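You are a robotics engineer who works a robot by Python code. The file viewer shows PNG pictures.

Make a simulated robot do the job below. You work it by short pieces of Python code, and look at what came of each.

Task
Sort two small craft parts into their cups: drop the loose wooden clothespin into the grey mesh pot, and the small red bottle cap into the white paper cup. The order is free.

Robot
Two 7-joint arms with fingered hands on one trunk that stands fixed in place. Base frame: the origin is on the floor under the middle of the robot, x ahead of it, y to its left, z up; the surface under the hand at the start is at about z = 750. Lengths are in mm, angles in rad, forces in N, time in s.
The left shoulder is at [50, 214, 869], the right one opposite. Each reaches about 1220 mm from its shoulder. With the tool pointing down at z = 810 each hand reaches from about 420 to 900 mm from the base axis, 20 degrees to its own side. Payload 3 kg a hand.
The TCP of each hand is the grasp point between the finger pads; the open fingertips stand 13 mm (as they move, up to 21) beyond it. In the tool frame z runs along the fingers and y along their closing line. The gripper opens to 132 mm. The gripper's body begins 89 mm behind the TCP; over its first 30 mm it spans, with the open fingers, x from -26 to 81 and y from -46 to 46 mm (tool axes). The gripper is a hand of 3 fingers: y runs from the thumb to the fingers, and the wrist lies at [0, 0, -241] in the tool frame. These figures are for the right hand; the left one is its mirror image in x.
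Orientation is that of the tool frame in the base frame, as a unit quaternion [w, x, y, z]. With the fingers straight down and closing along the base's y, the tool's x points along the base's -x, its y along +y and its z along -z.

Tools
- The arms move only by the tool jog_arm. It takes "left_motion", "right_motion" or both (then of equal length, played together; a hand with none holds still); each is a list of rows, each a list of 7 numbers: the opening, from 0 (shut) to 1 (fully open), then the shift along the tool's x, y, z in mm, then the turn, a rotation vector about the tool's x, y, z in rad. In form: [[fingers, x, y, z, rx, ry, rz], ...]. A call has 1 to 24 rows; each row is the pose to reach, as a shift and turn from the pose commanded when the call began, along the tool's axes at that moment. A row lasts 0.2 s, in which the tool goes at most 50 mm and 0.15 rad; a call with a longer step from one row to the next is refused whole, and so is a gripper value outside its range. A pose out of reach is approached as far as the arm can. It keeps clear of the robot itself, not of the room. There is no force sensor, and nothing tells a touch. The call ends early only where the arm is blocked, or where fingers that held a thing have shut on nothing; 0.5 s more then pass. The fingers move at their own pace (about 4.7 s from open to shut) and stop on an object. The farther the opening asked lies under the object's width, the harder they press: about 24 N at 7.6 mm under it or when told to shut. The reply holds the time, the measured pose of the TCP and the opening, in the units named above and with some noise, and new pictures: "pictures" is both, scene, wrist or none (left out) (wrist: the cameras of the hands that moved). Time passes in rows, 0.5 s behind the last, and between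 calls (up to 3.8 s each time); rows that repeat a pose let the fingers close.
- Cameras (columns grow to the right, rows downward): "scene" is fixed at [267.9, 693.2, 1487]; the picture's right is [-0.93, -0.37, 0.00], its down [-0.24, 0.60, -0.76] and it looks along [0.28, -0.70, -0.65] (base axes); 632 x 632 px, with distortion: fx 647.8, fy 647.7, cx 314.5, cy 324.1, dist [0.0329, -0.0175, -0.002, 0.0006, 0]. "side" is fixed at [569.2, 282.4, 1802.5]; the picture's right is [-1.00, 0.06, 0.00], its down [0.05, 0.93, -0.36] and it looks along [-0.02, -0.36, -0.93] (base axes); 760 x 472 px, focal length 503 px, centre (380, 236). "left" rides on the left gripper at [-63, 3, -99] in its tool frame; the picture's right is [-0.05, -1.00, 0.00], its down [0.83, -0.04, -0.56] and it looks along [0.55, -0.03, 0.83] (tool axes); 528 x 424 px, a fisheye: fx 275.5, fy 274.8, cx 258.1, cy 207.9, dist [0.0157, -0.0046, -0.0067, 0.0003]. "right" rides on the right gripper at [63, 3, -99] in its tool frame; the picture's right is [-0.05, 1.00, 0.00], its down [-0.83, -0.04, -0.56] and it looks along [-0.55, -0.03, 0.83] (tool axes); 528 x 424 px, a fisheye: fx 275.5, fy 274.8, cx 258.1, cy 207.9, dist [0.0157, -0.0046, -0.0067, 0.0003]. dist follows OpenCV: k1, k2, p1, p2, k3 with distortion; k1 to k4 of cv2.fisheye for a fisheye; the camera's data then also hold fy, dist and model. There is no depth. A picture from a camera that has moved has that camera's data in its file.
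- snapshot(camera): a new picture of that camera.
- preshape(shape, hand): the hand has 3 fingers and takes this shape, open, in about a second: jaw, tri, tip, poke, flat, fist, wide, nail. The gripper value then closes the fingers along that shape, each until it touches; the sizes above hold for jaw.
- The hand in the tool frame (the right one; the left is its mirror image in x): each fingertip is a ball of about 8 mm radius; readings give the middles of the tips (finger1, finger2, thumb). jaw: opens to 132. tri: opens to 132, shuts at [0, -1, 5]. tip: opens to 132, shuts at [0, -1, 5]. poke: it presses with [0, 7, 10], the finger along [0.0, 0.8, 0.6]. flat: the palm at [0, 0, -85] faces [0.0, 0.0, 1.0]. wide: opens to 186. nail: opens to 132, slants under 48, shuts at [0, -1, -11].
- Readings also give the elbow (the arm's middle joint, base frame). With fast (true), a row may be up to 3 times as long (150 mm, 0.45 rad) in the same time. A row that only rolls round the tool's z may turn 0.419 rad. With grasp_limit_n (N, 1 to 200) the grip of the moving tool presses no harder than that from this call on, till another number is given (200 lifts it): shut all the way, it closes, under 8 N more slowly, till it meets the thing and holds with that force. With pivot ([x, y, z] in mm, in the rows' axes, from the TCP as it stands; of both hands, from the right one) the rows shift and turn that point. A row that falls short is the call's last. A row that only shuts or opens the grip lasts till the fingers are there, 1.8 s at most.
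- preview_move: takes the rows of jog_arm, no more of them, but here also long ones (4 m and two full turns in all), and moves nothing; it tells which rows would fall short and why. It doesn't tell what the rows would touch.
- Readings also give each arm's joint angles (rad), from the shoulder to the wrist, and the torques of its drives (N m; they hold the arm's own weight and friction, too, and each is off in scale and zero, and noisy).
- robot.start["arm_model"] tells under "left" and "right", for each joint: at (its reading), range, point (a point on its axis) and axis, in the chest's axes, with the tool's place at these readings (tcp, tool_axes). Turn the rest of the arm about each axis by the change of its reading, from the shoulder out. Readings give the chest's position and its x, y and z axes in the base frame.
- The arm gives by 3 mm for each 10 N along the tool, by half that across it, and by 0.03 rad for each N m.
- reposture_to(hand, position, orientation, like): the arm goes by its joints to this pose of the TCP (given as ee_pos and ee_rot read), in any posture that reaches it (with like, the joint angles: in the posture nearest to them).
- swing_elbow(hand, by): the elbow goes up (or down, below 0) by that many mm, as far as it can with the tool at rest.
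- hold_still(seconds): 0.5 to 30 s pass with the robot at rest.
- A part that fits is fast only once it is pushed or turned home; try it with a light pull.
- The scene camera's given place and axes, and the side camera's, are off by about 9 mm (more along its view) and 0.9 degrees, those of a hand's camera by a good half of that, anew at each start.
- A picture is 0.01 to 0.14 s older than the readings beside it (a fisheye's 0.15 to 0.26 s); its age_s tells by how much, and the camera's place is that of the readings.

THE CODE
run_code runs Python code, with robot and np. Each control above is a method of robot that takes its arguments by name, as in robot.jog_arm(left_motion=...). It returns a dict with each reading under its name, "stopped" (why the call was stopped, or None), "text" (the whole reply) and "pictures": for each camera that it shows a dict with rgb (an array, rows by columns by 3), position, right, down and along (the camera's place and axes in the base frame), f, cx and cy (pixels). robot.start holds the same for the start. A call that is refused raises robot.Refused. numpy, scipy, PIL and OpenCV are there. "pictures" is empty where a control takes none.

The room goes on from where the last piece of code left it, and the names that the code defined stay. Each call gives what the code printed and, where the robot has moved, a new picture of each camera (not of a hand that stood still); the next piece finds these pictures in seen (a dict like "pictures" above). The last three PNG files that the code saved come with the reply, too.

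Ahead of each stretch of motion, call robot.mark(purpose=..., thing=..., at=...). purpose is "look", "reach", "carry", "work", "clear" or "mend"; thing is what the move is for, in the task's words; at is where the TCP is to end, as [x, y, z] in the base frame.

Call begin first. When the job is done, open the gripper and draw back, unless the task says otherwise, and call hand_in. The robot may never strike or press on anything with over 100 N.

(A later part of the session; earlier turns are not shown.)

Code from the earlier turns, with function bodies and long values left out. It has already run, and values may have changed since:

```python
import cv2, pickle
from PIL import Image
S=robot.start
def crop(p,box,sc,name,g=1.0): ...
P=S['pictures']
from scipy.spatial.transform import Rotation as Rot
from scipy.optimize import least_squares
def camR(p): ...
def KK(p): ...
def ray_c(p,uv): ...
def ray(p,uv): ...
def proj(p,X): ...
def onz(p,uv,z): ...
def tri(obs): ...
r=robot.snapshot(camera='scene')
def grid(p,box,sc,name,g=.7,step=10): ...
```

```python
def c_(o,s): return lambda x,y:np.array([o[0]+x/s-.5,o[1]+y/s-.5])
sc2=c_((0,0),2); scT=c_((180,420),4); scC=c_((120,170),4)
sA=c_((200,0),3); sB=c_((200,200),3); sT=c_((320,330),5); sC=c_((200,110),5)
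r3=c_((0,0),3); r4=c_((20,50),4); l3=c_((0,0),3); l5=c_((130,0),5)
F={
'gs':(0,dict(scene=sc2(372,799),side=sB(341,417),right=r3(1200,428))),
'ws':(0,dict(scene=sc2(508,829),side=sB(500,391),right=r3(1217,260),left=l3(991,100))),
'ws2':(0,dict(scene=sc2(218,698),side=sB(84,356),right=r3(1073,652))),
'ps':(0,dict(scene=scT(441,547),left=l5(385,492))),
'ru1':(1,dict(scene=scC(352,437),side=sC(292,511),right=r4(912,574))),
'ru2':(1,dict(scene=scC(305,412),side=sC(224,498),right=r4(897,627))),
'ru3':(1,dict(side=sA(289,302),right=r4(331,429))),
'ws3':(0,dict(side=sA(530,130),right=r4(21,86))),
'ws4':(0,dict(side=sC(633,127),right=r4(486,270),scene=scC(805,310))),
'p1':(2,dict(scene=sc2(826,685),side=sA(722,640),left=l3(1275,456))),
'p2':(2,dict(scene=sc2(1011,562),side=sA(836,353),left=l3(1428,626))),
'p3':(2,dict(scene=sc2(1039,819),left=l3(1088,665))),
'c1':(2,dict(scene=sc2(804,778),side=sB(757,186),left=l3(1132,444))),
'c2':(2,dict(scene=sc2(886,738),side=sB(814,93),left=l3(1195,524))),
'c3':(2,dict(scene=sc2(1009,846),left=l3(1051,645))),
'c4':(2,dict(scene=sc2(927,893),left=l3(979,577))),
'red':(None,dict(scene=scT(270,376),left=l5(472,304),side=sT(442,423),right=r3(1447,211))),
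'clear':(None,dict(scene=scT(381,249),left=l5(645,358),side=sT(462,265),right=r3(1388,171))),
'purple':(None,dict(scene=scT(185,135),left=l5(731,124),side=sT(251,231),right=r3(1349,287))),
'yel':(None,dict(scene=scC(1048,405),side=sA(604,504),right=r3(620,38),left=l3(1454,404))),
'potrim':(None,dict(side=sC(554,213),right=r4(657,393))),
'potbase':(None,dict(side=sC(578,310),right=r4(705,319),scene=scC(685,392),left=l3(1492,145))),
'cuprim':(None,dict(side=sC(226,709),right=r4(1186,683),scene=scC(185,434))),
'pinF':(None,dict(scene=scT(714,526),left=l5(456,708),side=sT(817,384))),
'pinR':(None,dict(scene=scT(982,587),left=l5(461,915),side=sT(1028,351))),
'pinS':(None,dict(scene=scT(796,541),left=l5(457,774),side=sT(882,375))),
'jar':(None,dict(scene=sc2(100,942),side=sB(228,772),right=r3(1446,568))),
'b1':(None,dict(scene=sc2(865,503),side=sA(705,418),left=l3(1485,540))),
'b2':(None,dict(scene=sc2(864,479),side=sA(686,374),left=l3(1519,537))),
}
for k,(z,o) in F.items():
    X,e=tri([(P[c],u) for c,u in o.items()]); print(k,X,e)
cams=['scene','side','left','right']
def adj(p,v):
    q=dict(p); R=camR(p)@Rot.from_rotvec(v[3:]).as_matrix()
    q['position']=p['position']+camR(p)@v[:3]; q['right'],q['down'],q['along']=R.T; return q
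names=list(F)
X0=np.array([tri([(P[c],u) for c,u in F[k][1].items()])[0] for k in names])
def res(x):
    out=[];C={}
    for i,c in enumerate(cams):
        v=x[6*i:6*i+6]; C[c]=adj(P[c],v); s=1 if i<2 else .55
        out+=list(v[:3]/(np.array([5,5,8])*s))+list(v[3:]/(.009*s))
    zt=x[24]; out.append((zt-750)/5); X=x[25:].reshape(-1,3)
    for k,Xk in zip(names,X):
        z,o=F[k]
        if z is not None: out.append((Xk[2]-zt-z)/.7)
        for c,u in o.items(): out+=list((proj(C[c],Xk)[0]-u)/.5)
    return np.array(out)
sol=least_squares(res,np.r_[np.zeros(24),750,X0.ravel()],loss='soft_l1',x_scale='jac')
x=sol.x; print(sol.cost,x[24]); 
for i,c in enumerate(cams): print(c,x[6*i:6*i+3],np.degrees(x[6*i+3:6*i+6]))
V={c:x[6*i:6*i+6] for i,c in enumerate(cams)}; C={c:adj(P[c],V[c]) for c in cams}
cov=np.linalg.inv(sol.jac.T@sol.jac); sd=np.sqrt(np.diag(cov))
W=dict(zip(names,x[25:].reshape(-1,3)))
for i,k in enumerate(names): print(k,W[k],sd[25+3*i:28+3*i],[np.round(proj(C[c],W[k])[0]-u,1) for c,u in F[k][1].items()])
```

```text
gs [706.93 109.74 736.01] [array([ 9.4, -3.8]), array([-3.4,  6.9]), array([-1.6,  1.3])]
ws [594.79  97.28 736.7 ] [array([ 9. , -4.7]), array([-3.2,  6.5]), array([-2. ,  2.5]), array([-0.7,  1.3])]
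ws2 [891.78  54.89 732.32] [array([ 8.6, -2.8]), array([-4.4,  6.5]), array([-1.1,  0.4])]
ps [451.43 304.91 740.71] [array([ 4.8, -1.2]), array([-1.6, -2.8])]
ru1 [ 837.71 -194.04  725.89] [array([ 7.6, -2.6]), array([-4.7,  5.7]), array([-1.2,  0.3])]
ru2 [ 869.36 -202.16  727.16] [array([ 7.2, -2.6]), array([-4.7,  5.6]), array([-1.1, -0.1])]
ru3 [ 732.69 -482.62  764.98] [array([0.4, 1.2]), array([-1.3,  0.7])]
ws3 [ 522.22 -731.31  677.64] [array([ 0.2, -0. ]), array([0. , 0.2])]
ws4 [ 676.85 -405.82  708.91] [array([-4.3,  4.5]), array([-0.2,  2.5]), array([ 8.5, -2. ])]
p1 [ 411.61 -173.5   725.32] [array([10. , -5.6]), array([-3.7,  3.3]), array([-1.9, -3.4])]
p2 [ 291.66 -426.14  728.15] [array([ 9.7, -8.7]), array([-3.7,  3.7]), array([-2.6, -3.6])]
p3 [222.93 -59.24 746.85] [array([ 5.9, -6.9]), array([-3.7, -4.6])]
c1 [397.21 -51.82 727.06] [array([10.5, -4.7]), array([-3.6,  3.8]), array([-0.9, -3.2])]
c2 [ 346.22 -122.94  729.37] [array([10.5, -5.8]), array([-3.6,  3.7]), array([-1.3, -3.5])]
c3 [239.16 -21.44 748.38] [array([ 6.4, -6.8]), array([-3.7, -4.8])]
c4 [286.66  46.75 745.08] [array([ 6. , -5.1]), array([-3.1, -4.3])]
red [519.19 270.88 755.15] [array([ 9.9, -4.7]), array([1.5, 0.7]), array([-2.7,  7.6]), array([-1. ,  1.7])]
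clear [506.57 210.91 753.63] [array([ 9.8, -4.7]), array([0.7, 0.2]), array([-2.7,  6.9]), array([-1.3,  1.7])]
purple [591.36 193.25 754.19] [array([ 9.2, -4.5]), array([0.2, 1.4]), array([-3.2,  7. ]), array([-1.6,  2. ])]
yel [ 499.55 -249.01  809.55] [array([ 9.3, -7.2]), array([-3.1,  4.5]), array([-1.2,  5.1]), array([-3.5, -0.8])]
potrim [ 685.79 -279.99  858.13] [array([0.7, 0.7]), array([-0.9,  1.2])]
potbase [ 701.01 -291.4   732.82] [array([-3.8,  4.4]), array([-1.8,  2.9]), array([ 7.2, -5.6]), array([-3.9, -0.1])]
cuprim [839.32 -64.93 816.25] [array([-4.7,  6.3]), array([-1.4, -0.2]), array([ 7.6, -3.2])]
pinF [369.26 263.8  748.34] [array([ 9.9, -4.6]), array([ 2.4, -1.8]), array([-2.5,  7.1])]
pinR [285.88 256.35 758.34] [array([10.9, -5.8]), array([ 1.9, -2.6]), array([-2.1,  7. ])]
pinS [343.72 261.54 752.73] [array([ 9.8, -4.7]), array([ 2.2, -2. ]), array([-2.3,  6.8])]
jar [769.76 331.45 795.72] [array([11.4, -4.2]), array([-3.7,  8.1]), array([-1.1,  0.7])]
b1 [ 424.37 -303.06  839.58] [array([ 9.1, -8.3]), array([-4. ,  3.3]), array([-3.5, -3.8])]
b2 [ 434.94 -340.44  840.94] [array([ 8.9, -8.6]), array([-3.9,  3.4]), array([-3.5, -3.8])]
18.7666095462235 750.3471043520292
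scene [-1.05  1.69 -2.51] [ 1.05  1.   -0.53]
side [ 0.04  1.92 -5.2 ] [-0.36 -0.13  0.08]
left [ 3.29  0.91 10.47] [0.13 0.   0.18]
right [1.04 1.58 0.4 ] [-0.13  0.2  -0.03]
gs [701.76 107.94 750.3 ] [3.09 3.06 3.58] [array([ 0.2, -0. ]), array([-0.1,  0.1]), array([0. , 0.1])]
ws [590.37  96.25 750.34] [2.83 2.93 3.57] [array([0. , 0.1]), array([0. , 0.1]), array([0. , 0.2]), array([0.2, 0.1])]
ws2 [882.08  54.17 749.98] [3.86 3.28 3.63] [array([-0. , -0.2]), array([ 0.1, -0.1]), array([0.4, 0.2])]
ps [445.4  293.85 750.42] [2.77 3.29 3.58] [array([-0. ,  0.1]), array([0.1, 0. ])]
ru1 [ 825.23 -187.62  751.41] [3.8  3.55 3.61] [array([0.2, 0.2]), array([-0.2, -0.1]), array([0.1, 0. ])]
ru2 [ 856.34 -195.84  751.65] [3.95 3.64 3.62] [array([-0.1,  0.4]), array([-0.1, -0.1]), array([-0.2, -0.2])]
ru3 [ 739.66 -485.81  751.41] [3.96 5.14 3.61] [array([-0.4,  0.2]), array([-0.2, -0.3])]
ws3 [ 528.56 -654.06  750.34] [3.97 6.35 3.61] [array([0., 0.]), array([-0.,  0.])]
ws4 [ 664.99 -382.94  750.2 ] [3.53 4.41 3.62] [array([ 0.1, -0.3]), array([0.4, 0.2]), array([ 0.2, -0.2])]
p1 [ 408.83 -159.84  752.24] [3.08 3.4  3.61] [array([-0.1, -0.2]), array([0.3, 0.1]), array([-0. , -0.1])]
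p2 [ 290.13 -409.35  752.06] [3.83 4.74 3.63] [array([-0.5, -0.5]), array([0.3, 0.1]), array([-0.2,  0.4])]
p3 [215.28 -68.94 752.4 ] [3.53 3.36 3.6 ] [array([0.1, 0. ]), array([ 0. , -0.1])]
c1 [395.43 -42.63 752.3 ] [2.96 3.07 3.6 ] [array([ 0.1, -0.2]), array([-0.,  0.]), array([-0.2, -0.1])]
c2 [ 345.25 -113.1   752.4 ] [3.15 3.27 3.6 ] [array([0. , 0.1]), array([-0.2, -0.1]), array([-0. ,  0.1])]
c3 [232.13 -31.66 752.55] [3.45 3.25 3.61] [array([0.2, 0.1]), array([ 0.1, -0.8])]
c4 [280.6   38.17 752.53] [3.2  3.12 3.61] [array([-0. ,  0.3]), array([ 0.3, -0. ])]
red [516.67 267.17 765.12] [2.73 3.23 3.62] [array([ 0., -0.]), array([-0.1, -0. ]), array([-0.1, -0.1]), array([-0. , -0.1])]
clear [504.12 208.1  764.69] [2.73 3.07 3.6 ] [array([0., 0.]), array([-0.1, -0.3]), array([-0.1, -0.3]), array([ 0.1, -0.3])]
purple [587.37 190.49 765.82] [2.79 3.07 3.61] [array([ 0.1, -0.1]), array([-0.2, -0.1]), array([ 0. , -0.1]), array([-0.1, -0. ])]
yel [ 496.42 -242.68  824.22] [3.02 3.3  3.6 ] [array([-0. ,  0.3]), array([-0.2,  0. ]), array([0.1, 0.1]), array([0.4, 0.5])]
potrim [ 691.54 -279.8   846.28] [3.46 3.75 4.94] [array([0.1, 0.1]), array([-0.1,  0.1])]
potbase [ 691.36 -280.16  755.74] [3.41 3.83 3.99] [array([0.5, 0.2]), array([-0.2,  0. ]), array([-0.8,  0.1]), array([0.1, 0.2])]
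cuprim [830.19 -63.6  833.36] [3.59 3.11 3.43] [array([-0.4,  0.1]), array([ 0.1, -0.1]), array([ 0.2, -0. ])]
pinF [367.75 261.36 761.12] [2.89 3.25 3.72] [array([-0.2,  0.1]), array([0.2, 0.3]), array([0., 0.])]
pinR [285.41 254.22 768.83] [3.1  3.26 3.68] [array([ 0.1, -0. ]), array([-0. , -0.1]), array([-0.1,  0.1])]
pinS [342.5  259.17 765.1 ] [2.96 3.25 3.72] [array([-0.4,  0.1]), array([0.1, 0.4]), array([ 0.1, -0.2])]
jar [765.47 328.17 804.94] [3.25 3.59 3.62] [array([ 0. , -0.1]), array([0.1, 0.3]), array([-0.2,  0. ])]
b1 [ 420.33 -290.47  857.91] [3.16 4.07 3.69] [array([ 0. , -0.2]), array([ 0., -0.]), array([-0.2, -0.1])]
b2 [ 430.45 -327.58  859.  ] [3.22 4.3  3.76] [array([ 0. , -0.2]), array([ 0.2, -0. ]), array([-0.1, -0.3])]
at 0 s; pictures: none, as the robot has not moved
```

```python
def Rq(q): return Rot.from_quat([q[1],q[2],q[3],q[0]]).as_matrix()
def tipsW(r,h): return np.array(r[h+'_ee_pos'])+np.array(r[h+'_fingertips'])@Rq(r[h+'_ee_rot']).T
from PIL import ImageDraw
def sphere_outline(p,X,rad):
    d=X-p['position'];L=np.linalg.norm(d);d=d/L
    a=np.cross(d,[.3,.5,.8]);a/=np.linalg.norm(a);b=np.cross(d,a)
    t=np.linspace(0,2*np.pi,40)
    return proj(p,X-d*rad**2/L+rad*np.sqrt(1-rad**2/L**2)*(np.outer(np.cos(t),a)+np.outer(np.sin(t),b)))
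def over(p,box,sc,name,curves,g=.6):
    c=crop(p,box,sc,name,g);d=ImageDraw.Draw(c)
    for col,uv in curves:
        q=(np.array(uv).reshape(-1,2)-box[:2]+.5)*sc
        if len(q)==1: d.ellipse([q[0,0]-2,q[0,1]-2,q[0,0]+2,q[0,1]+2],fill=col)
        else: d.line([tuple(z) for z in q],fill=col)
    c.save(name); return c
tl=tipsW(S,'left');tr=tipsW(S,'right')
a=over(P['left'],(30,130,480,280),3,'a.png',[('red',sphere_outline(P['left'],t,8)) for t in tl]+[('cyan',sphere_outline(C['left'],t,8)) for t in tl])
b=over(P['right'],(30,130,480,280),3,'a.png',[('red',sphere_outline(P['right'],t,8)) for t in tr]+[('cyan',sphere_outline(C['right'],t,8)) for t in tr])
im=Image.new('RGB',(a.width,a.height*2));im.paste(a,(0,0));im.paste(b,(0,a.height));im.save('a.png')
over(P['scene'],(210,60,360,320),4,'b.png',[('red',sphere_outline(P['scene'],t,8)) for t in [*tl,*tr]]+[('cyan',sphere_outline(C['scene'],t,8)) for t in [*tl,*tr]])
a=over(P['side'],(320,130,380,190),10,'c.png',[('red',sphere_outline(P['side'],t,8)) for t in [*tl,*tr]]+[('cyan',sphere_outline(C['side'],t,8)) for t in [*tl,*tr]])
b=over(P['side'],(430,390,490,450),10,'c.png',[('red',sphere_outline(P['side'],t,8)) for t in [*tl,*tr]]+[('cyan',sphere_outline(C['side'],t,8)) for t in [*tl,*tr]])
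im=Image.new('RGB',(a.width*2,a.height));im.paste(a,(0,0));im.paste(b,(a.width,0));im.save('c.png')
```

```text
at 0 s; pictures: a.png, b.png, c.png
```

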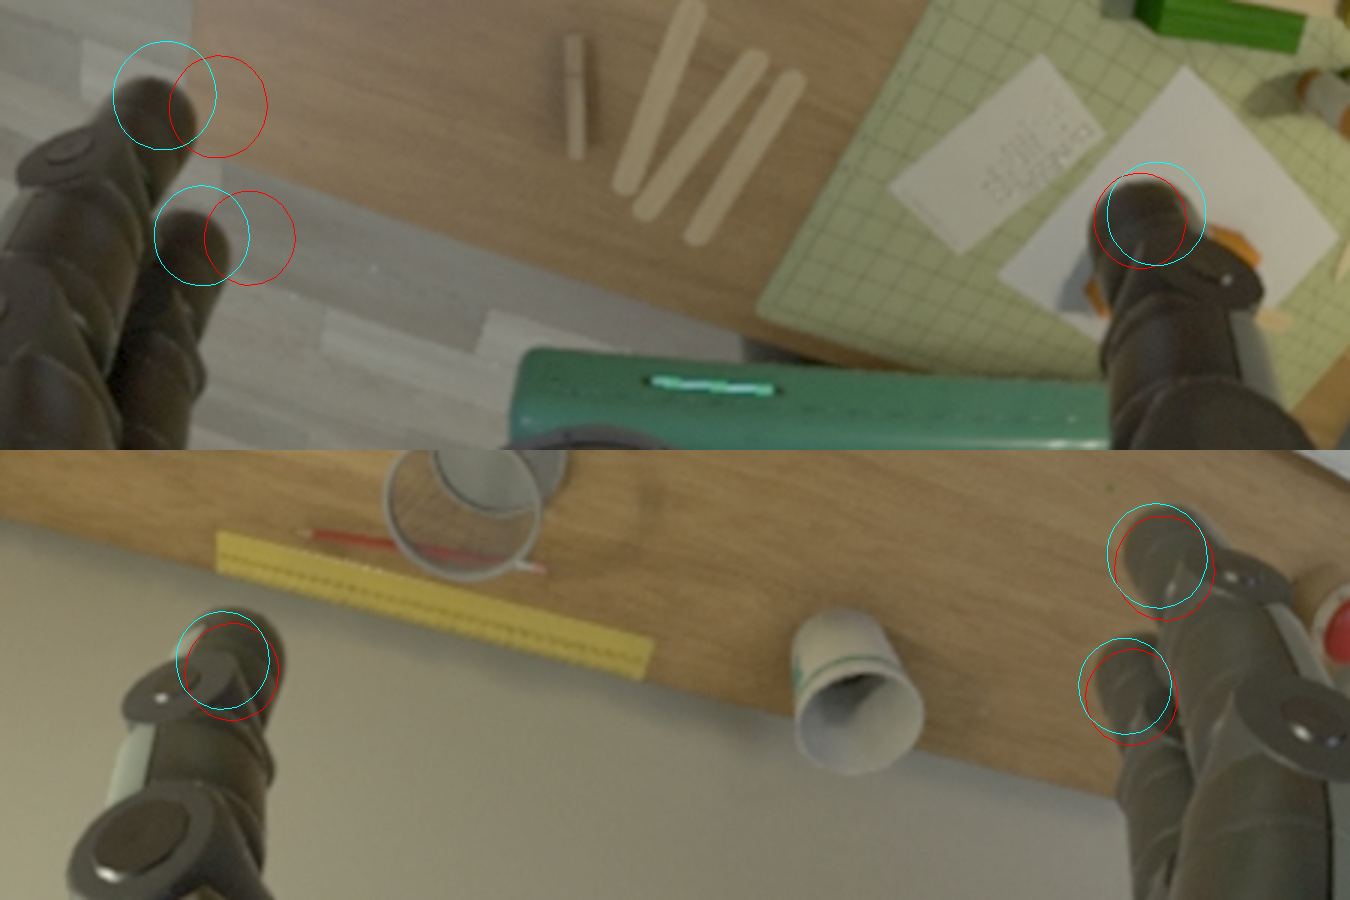

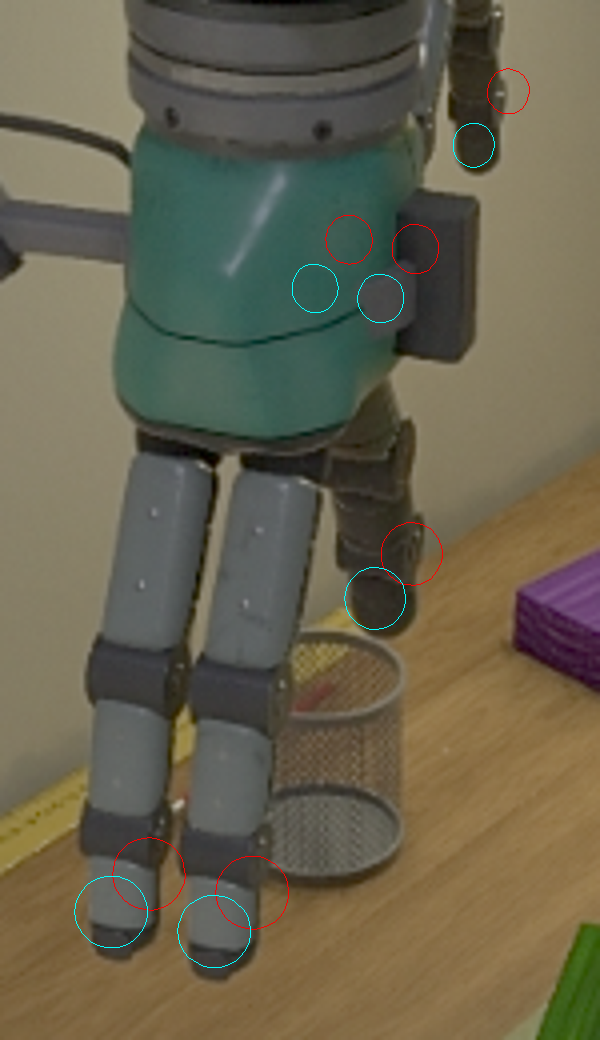

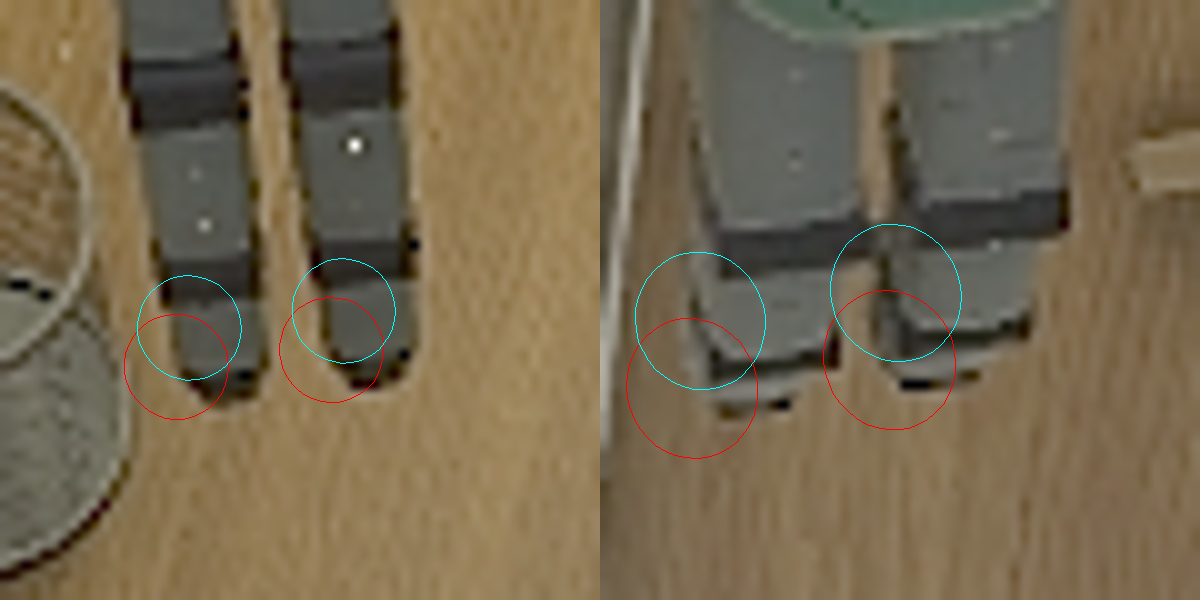

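```python
h3=c_((30,130),3); s4=c_((210,60),4); d1=c_((320,130),10); d2=c_((430,390),10)
anch=[('left',tl[0],h3(146,128),2.5),('left',tl[1],h3(183,258),2.5),('left',tl[2],h3(1141,230),2.5),
('right',tr[0],h3(1172,108),2.5),('right',tr[1],h3(1141,232),2.5),('right',tr[2],h3(236,208),2.5),
('scene',tl[0],s4(120,920),1.5),('scene',tl[1],s4(221,941),1.5),('scene',tl[2],s4(383,604),1.2),('scene',tr[2],s4(478,149),1),
('side',tr[1],d1(220,348),1),('side',tr[0],d1(372,333),1),('side',tl[0],d2(150,345),1.5),('side',tl[1],d2(338,318),1.5)]
def res2(x):
    o=list(res(x))
    for c,X,u,s in anch:
        i=cams.index(c); o+=list((proj(adj(P[c],x[6*i:6*i+6]),X)[0]-u)/s)
    return np.array(o)
sol=least_squares(res2,sol.x,loss='soft_l1',x_scale='jac')
x=sol.x; print(sol.cost,x[24]); 
for i,c in enumerate(cams): print(c,x[6*i:6*i+3],np.degrees(x[6*i+3:6*i+6]))
V={c:x[6*i:6*i+6] for i,c in enumerate(cams)}; C={c:adj(P[c],V[c]) for c in cams}
cov=np.linalg.inv(sol.jac.T@sol.jac); sd=np.sqrt(np.diag(cov))
W=dict(zip(names,x[25:].reshape(-1,3))); ZT=x[24]
for i,k in enumerate(names):
    if F[k][0] is None: print(k,W[k],sd[25+3*i:28+3*i])
for c,X,u,s in anch: print(c,proj(C[c],X)[0]-u)
print('wall',[onz(C['scene'],sc2(*u),ZT) for u in [(0,786),(200,668),(650,392),(790,305)]],[onz(C['right'],r3(*u),ZT) for u in [(0,435),(300,510),(860,652),(1200,738)]])
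for n,o in dict(t1=dict(scene=sc2(436,838),left=l3(926,20),side=sB(449,460)),t2=dict(scene=sc2(633,944),left=l3(817,305)),t3=dict(scene=sc2(390,1249),left=l3(405,198)),t4=dict(scene=sc2(172,1085),right=r3(1505,456))).items():
    print(n,tri([(C[c],u) for c,u in o.items()]))
def circ(c,r):
    t=np.linspace(0,2*np.pi,60); return np.array(c)+np.c_[r*np.cos(t),r*np.sin(t),0*t]
print('cap dia',np.linalg.norm(onz(C['scene'],scT(224,385),W['red'][2]-4)-onz(C['scene'],scT(318,385),W['red'][2]-4)),np.linalg.norm(onz(C['side'],sT(404,423),W['red'][2])-onz(C['side'],sT(481,423),W['red'][2])))
print('cup dia',np.linalg.norm(onz(C['side'],sC(131,709),W['cuprim'][2])-onz(C['side'],sC(321,709),W['cuprim'][2])))
print('pot dia',np.linalg.norm(onz(C['side'],sC(461,213),W['potrim'][2])-onz(C['side'],sC(648,213),W['potrim'][2])))
print('pin w',np.linalg.norm(onz(C['side'],sT(940,351),765)-onz(C['side'],sT(944,377),765)))
print('stick',onz(C['scene'],[scT(715,342),scT(1085,557)],ZT+2))
```

```text
24.087580867229597 749.7456280244301
scene [-3.81  0.15  1.22] [ 1.11  1.07 -0.5 ]
side [-6.05 -0.02 -3.48] [-0.29  0.01  0.13]
left [ 6.5  -2.25 10.02] [0.13 0.06 0.32]
right [-1.22  1.58  1.38] [-0.39  0.01 -0.02]
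red [520.24 263.34 763.84] [1.17 1.13 1.88]
clear [507.6  204.29 763.53] [1.16 1.08 1.86]
purple [590.78 186.63 764.84] [1.16 1.08 1.86]
yel [ 499.02 -245.67  824.47] [1.22 1.39 1.95]
potrim [ 694.27 -283.78  845.01] [1.88 2.06 4.24]
potbase [ 693.93 -283.92  755.59] [1.62 1.92 2.46]
cuprim [833.07 -67.33 833.14] [1.58 1.25 1.81]
pinF [371.27 257.8  759.98] [1.36 1.2  2.07]
pinR [288.89 250.78 767.67] [1.51 1.23 2.02]
pinS [346.01 255.64 763.96] [1.44 1.22 2.09]
jar [769.13 324.19 803.93] [1.51 1.47 2.04]
b1 [ 423.08 -294.16  857.44] [1.33 2.52 2.35]
b2 [ 433.15 -331.29  858.58] [1.39 2.72 2.45]
left [ 0.52 -2.77]
left [ 1.28 -0.47]
left [-1.21  1.12]
right [ 1.01 -1.87]
right [0.25 0.34]
right [-0.8  -0.37]
scene [-0.36  0.1 ]
scene [ 0.36 -0.22]
scene [-0.19  0.08]
scene [-0.16 -0.12]
side [-0.54 -0.32]
side [-0.29 -0.53]
side [-0.99  0.18]
side [-0.2   0.03]
wall [array([978.05, 201.92, 749.75]), array([922.03,  23.9 , 749.75]), array([ 739.82, -597.98,  749.75]), array([ 654.08, -893.47,  749.75])] [array([ 684.55, -816.12,  749.75]), array([ 772.23, -506.1 ,  749.75]), array([ 886.69, -110.09,  749.75]), array([974.16, 190.29, 749.75])]
t1 (array([629.28, 140.01, 772.86]), [array([-0.7,  0.1]), array([-0.1,  0.1]), array([ 0.3, -0.3])])
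t2 (array([459.35, 175.82, 775.23]), [array([-0.2,  0. ]), array([0.1, 0.1])])
t3 (array([508.26, 417.58, 773.55]), [array([-0.1,  0. ]), array([0., 0.])])
t4 (array([680.88, 379.81, 776.2 ]), [array([-1.1, -0.5]), array([-0.1, -0.6])])
cap dia 30.33232002776222 30.075575311408663
cup dia 77.70697988276748
pot dia 81.5599818341083
pin w 9.740545510196975
stick [[393.24 188.35 751.75]
 [262.19 219.03 751.75]]
at 0 s; pictures: none, as the robot has not moved
```

```python
R0=np.diag([-1.,1,-1])
def Rz(d): return Rot.from_euler('z',d,degrees=True).as_matrix()
def ori(yaw,tilt=0,az=0):
    # fingers lean by tilt toward base azimuth az
    a=np.radians(az); ax=np.array([np.sin(a),-np.cos(a),0])
    return Rot.from_rotvec(ax*np.radians(tilt)).as_matrix()@Rz(yaw)@R0
print(ori(0,20,0)[:,2])
cmd={h:(np.array(S[h+'_ee_pos'],float),Rq(S[h+'_ee_rot'])) for h in ['left','right']}
def row(h,g,p,R):
    p0,Rr=cmd[h]; return [float(g),*map(float,Rr.T@(np.array(p)-p0)),*map(float,Rot.from_matrix(Rr.T@R).as_rotvec())]
def pv(h,L):
    try:
        r=robot.preview_move(**{h+'_motion':[row(h,.4,p,R) for p,R in L]}); return r['text']
    except robot.Refused as e: return 'REF '+str(e)
for t in [0,10,20,30]:
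    print('L pin',t,pv('left',[((335,254,850),ori(5,t,185)),((335,254,760),ori(5,t,185))]))
print('R pin',pv('right',[((450,0,950),ori(5)),((335,254,850),ori(5)),((335,254,760),ori(5))]))
print('L cap',pv('left',[((520,263,850),ori(0)),((520,263,765),ori(0))]))
for t in [0,15,30]:
    print('L cup',t,pv('left',[((833,-67,860),ori(-16,t,-16))]))
    print('R cup',t,pv('right',[((833,-67,860),ori(-16,t,-16))]))
```

```text
[ 0.34  0.   -0.94]
L pin 0 left hand would fall short: row 1, 2 (row 1: joint 4 at its end (1 is at the shoulder); short by 43.0 mm and 0.0 rad; no clear posture reaches the last pose from here; it does with the tool turned by [-0.192, 0.175, 0.0] rad about the base axes)
left fingertips at the last pose, as now bent (base frame): [[341.0, 328.0, 756.0], [317.0, 326.0, 756.0], [342.0, 178.0, 757.0]]
L pin 10 left hand would fall short: row 2 (row 2: joint 4 at its end (1 is at the shoulder); short by 35.0 mm and 0.0 rad; no clear posture reaches the last pose from here; it does with the tool turned by [-0.262, -0.017, 0.052] rad about the base axes)
left fingertips at the last pose, as now bent (base frame): [[340.0, 328.0, 754.0], [316.0, 326.0, 758.0], [341.0, 178.0, 757.0]]
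L pin 20 every row is in reach
left fingertips at the last pose, as now bent (base frame): [[338.0, 328.0, 752.0], [316.0, 326.0, 760.0], [340.0, 178.0, 757.0]]
L pin 30 every row is in reach
left fingertips at the last pose, as now bent (base frame): [[337.0, 327.0, 750.0], [316.0, 326.0, 762.0], [340.0, 178.0, 757.0]]
R pin every row is in reach
right fingertips at the last pose, as now bent (base frame): [[316.0, 325.0, 754.0], [340.0, 327.0, 754.0], [341.0, 177.0, 755.0]]
L cap every row is in reach
left fingertips at the last pose, as now bent (base frame): [[532.0, 336.0, 761.0], [508.0, 336.0, 761.0], [520.0, 187.0, 762.0]]
L cup 0 left hand would fall short: row 1 (row 1: joint 6 at its end (1 is at the shoulder); short by 49.0 mm and 0.035 rad; no clear posture reaches the last pose from here; it does with the tool turned by [0.122, -0.227, 0.0] rad about the base axes)
left fingertips at the last pose, as now bent (base frame): [[865.0, 0.0, 856.0], [842.0, 7.0, 856.0], [813.0, -140.0, 857.0]]
R cup 0 every row is in reach
right fingertips at the last pose, as now bent (base frame): [[841.0, 6.0, 854.0], [864.0, -1.0, 854.0], [812.0, -141.0, 856.0]]
L cup 15 every row is in reach
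left fingertips at the last pose, as now bent (base frame): [[866.0, 0.0, 859.0], [844.0, 6.0, 853.0], [814.0, -140.0, 857.0]]
R cup 15 every row is in reach
right fingertips at the last pose, as now bent (base frame): [[843.0, 6.0, 851.0], [865.0, -1.0, 858.0], [813.0, -141.0, 856.0]]
L cup 30 every row is in reach
left fingertips at the last pose, as now bent (base frame): [[866.0, 0.0, 862.0], [846.0, 6.0, 850.0], [815.0, -140.0, 857.0]]
R cup 30 every row is in reach
right fingertips at the last pose, as now bent (base frame): [[845.0, 5.0, 849.0], [865.0, -1.0, 861.0], [814.0, -141.0, 856.0]]
at 0 s; pictures: scene, side
```

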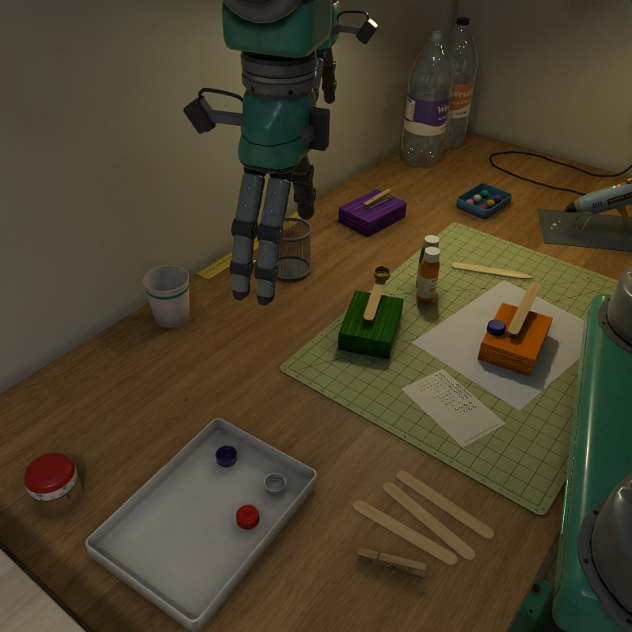

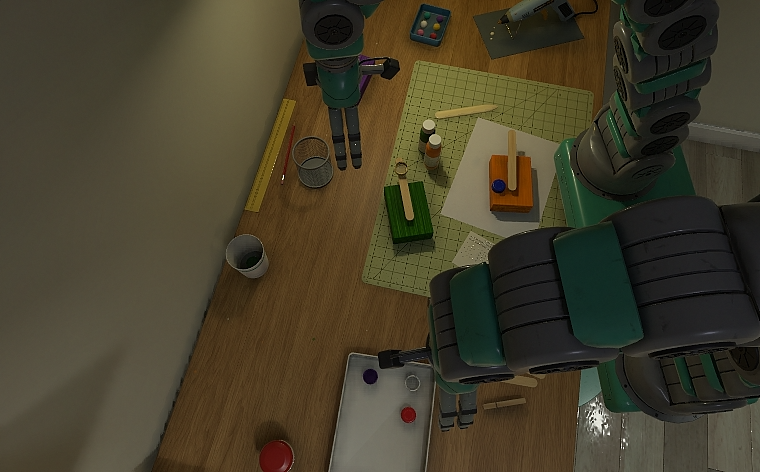

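```python
from scipy.spatial.transform import Slerp
from math import comb
def bez(pts,s):
    n=len(pts)-1; return sum(comb(n,i)*(1-s)**(n-i)*s**i*np.array(p,float) for i,p in enumerate(pts))
def path(h,ctrl,R1,n,rs=(0,1),start=None):
    p0,Ra=start or cmd[h]; pts=[p0]+list(ctrl)
    ss=np.linspace(0,1,400); Q=np.array([bez(pts,s) for s in ss]); L=np.r_[0,np.cumsum(np.linalg.norm(np.diff(Q,axis=0),axis=1))]
    t=(np.arange(n)+.5)/n; v=np.minimum(1,np.minimum(t,1-t)/.25); v=np.sin(v*np.pi/2); u=np.cumsum(v)/v.sum()
    sl=Slerp([0,1],Rot.from_matrix([Ra,R1])); out=[]
    for a in u:
        w=np.clip((a-rs[0])/(rs[1]-rs[0]),0,1); w=.5*w+.5*(3*w*w-2*w**3)
        out.append((bez(pts,np.interp(a*L[-1],L,ss)),sl(min(1,w)).as_matrix()))
    return out
def steps(h,L,start=None):
    M=[start or cmd[h]]+L
    return max(np.linalg.norm(a[0]-b[0]) for a,b in zip(M,M[1:])),max(Rot.from_matrix(a[1].T@b[1]).magnitude() for a,b in zip(M,M[1:]))
log=[]
def go(h,L,g,**kw):
    gs=np.broadcast_to(g,len(L))
    r=robot.jog_arm(**{h+'_motion':[row(h,gi,p,R) for gi,(p,R) in zip(gs,L)]},**kw)
    cmd[h]=(np.array(L[-1][0],float),L[-1][1]); log.append(r)
    print('stopped',r['stopped'],'t',r['time'],'pos',r[h+'_ee_pos'],'cmd',cmd[h][0],'rot err deg',np.degrees(Rot.from_matrix(Rq(r[h+'_ee_rot'])@cmd[h][1].T).as_rotvec()))
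    print('width',r[h+'_gripper_width'],'tips',r[h+'_fingertips'],'\nq',r[h+'_joint angles'],'tau',r[h+'_joint torques'],'elbow',r[h+'_elbow'])
    return r
Rcap=ori(-47); Rcup=ori(-75,20,-18)
A=path('left',[(521,264,960),(521.5,264.5,830)],Rcap,14,(0,.9)); print(steps('left',A))
g0=(np.array([521.5,264.5,766]),Rcap)
B=path('left',[(521,264,920),(740,20,930),(833,-67,860)],Rcup,18,(.15,.95),start=g0); print(steps('left',B,g0))
print(pv('left',[A[6],A[-1],g0]+B))
Rpin=ori(5); Rpot=ori(-60,65,-60)
A2=path('right',[(450,60,1050),(335,254,980),(335,254,830)],Rpin,20); print(steps('right',A2))
g1=(np.array([335,254,764.]),Rpin)
B2=path('right',[(335,254,960),(660,-240,1010),(694,-284,875)],Rpot,22,(.12,.92),start=g1); print(steps('right',B2,g1))
print(pv('right',[((450,0,950),Rpin),A2[-1],g1]+B2[1::2]))
```

```text
(np.float64(28.412700978417973), 0.10713055896024457)
(np.float64(35.54490516592624), 0.06321231122548367)
every row is in reach
left fingertips at the last pose, as now bent (base frame): [[906.0, -59.0, 879.0], [900.0, -36.0, 875.0], [766.0, -89.0, 835.0]]
(np.float64(37.826524051075744), 0.0014694986908068578)
(np.float64(41.34332802224566), 0.13495848442879246)
every row is in reach
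right fingertips at the last pose, as now bent (base frame): [[757.0, -248.0, 862.0], [762.0, -257.0, 884.0], [630.0, -326.0, 873.0]]
at 0 s; pictures: scene, side
```

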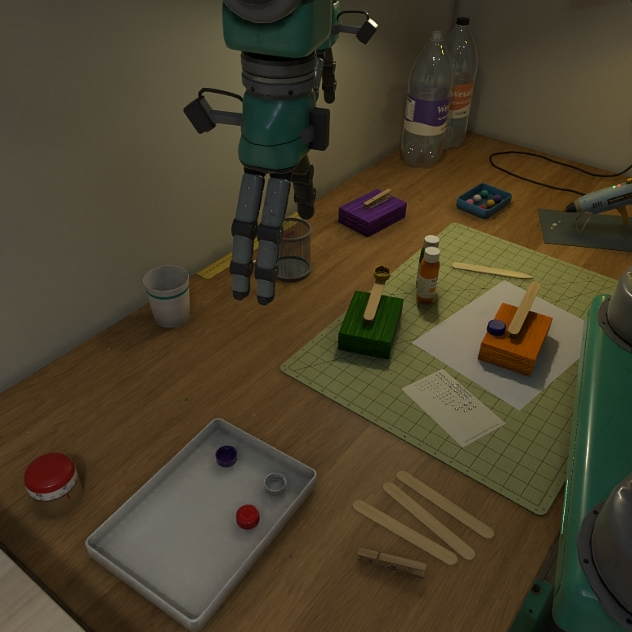

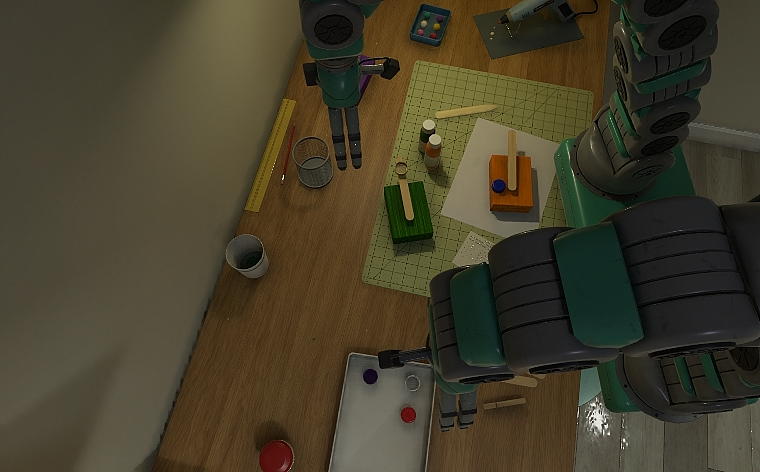

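```python
robot.mark(purpose='reach',thing='small red bottle cap',at=[521.7,264.8,766])
A=path('left',[(521.7,264.8,950),(521.7,264.8,812)],Rcap,15,(0,.9))
r=go('left',A,np.linspace(.93,.35,15))
```

```text
stopped None t 3.5 pos [521.5, 264.1, 812.7] cmd [521.7 264.8 812. ] rot err deg [0.14 0.32 0.23]
width 45.4 tips [[-11.4, 29.6, 5.1], [12.3, 30.6, 4.8], [-0.3, -31.2, 4.0]] 
q [0.056, 0.162, 0.098, 0.511, -0.3, 0.211, 0.852] tau [0.38, -15.26, -0.9, -2.41, 0.09, 0.06, 0.33] elbow [394.9, 276.3, 1311.8]
at 4 s; pictures: scene, left, side
```

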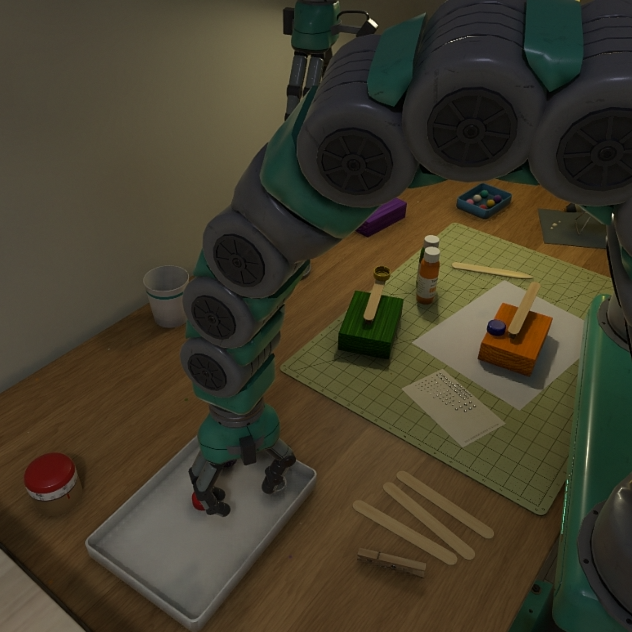

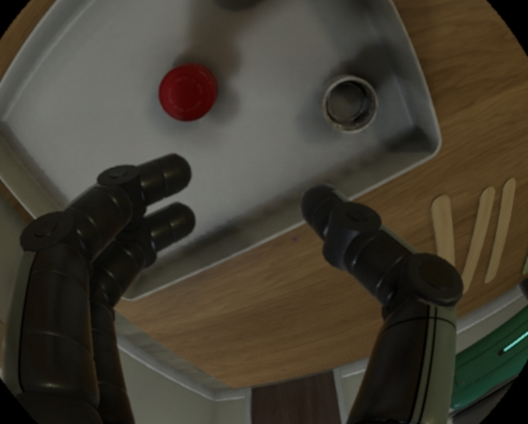

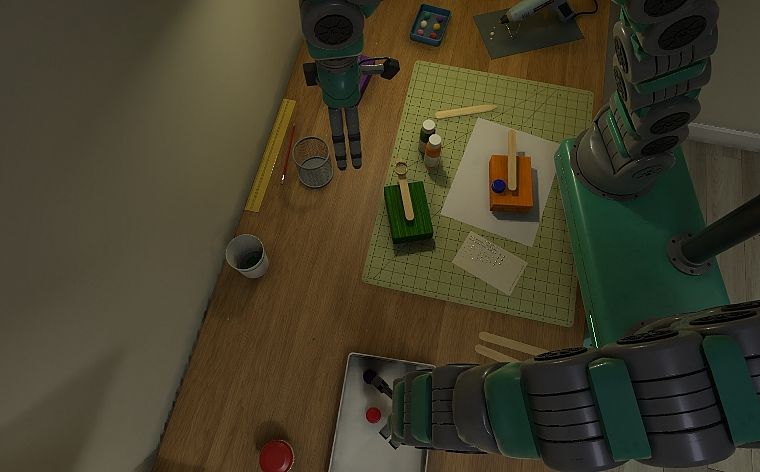

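```python
P1=dict(seen)
def snap(c): return robot.snapshot(camera=c)['pictures'][c]
N={c:snap(c) for c in cams}
def redblob(p,box):
    im=p['rgb'].astype(float); m=(im[...,0]>1.9*im[...,1]+4)&(im[...,0]>1.9*im[...,2]+4)
    mm=np.zeros_like(m); mm[box[1]:box[3],box[0]:box[2]]=m[box[1]:box[3],box[0]:box[2]]
    n,lab,st,ce=cv2.connectedComponentsWithStats(mm.astype(np.uint8)); i=1+np.argmax(st[1:,4]); return ce[i],st[i]
for Q in (P1,N):
    print(redblob(Q['left'],(100,20,300,150)),redblob(Q['side'],(350,395,420,440)))
cl=adj(N['left'],V['left'])
tl1=tipsW(r,'left')
over(cl,(120,20,460,260),4,'a.png',[('cyan',sphere_outline(cl,t,8)) for t in tl1]+[('yellow',proj(cl,circ(W['clear'],15))),('yellow',proj(cl,W['ps'])),('yellow',proj(cl,circ(W['red'],15)))],g=.5)
d=[np.abs(N[c]['rgb'].astype(int)-P[c]['rgb']).clip(0,80)*3 for c in ['scene','right']]
im=Image.new('RGB',(632+528,632));im.paste(Image.fromarray(d[0].astype(np.uint8)),(0,0));im.paste(Image.fromarray(d[1].astype(np.uint8)),(632,0));im.save('b.png')
over(N['scene'],(150,420,330,560),6,'c.png',[('cyan',sphere_outline(C['scene'],t,8)) for t in tl1])
```

```text
(array([187.98,  91.45]), array([ 159,   63,   59,   58, 2613], dtype=int32)) (array([372.97, 414.6 ]), array([366, 407,  15,  16, 191], dtype=int32))
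(array([169.68,  73.19]), array([ 140,   46,   60,   57, 2630], dtype=int32)) (array([369.62, 414.71]), array([363, 407,  15,  16, 181], dtype=int32))
at 4 s; pictures: a.png, b.png, c.png
```

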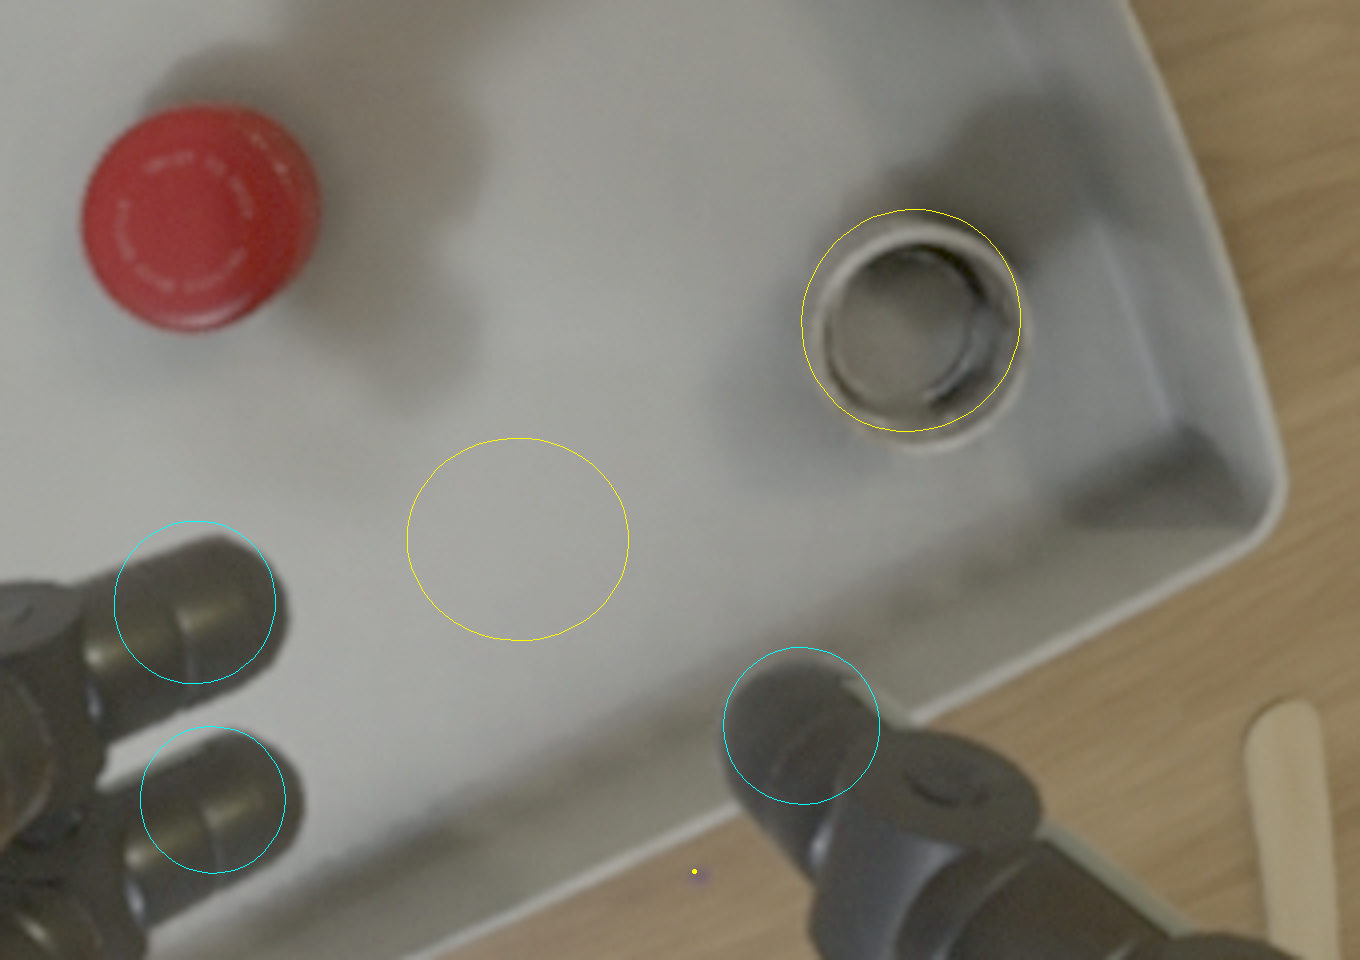

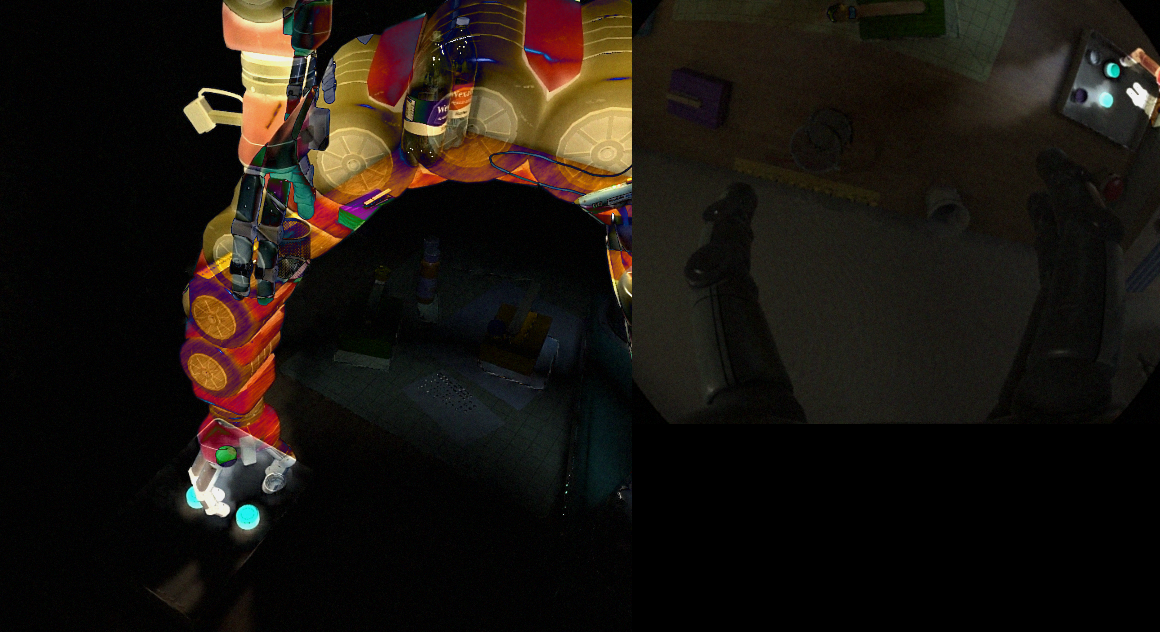

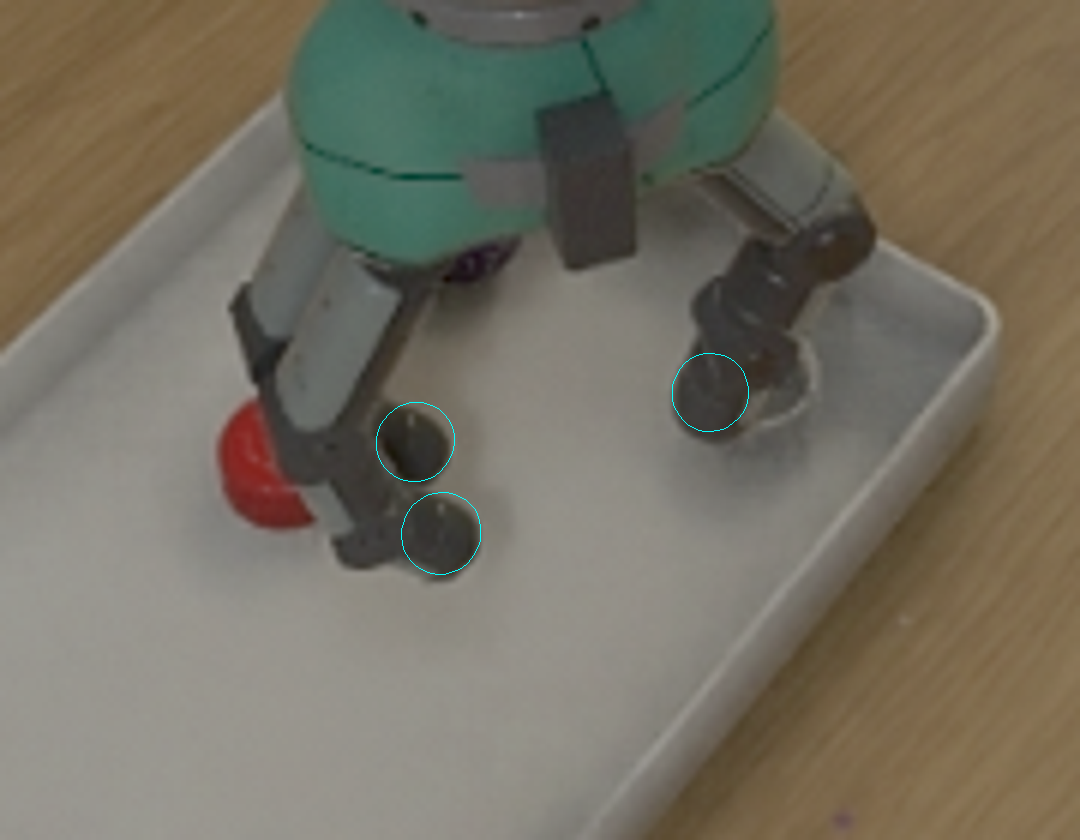

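```python
N2={c:snap(c) for c in cams}
for Q in (N,N2):
    print(redblob(Q['left'],(100,20,300,150)),redblob(Q['side'],(350,395,420,440)),redblob(Q['right'],(450,60,500,125)),Q['left']['age_s'],Q['left']['position'])
crop(N2['left'],(0,0,528,330),3,'a.png',.5)
crop(N2['left'],(130,35,210,115),10,'b.png',.5)
print(onz(C['side'],redblob(N2['side'],(350,395,420,440))[0],762))
print(onz(cl,c_((120,20),4)(185,222),764))
```

```text
(array([169.68,  73.19]), array([ 140,   46,   60,   57, 2630], dtype=int32)) (array([369.62, 414.71]), array([363, 407,  15,  16, 181], dtype=int32)) (array([473.61,  99.42]), array([468,  93,  12,  14, 130], dtype=int32)) 0.246 [566.7 221.8 911.2]
(array([169.66,  73.17]), array([ 140,   46,   60,   57, 2629], dtype=int32)) (array([369.51, 414.69]), array([363, 407,  14,  16, 179], dtype=int32)) (array([473.61,  99.42]), array([468,  93,  12,  14, 130], dtype=int32)) 0.246 [566.7 221.8 911.2]
[595.16 260.32 762.  ]
[581.41 260.83 764.  ]
at 4 s; pictures: a.png, b.png
```

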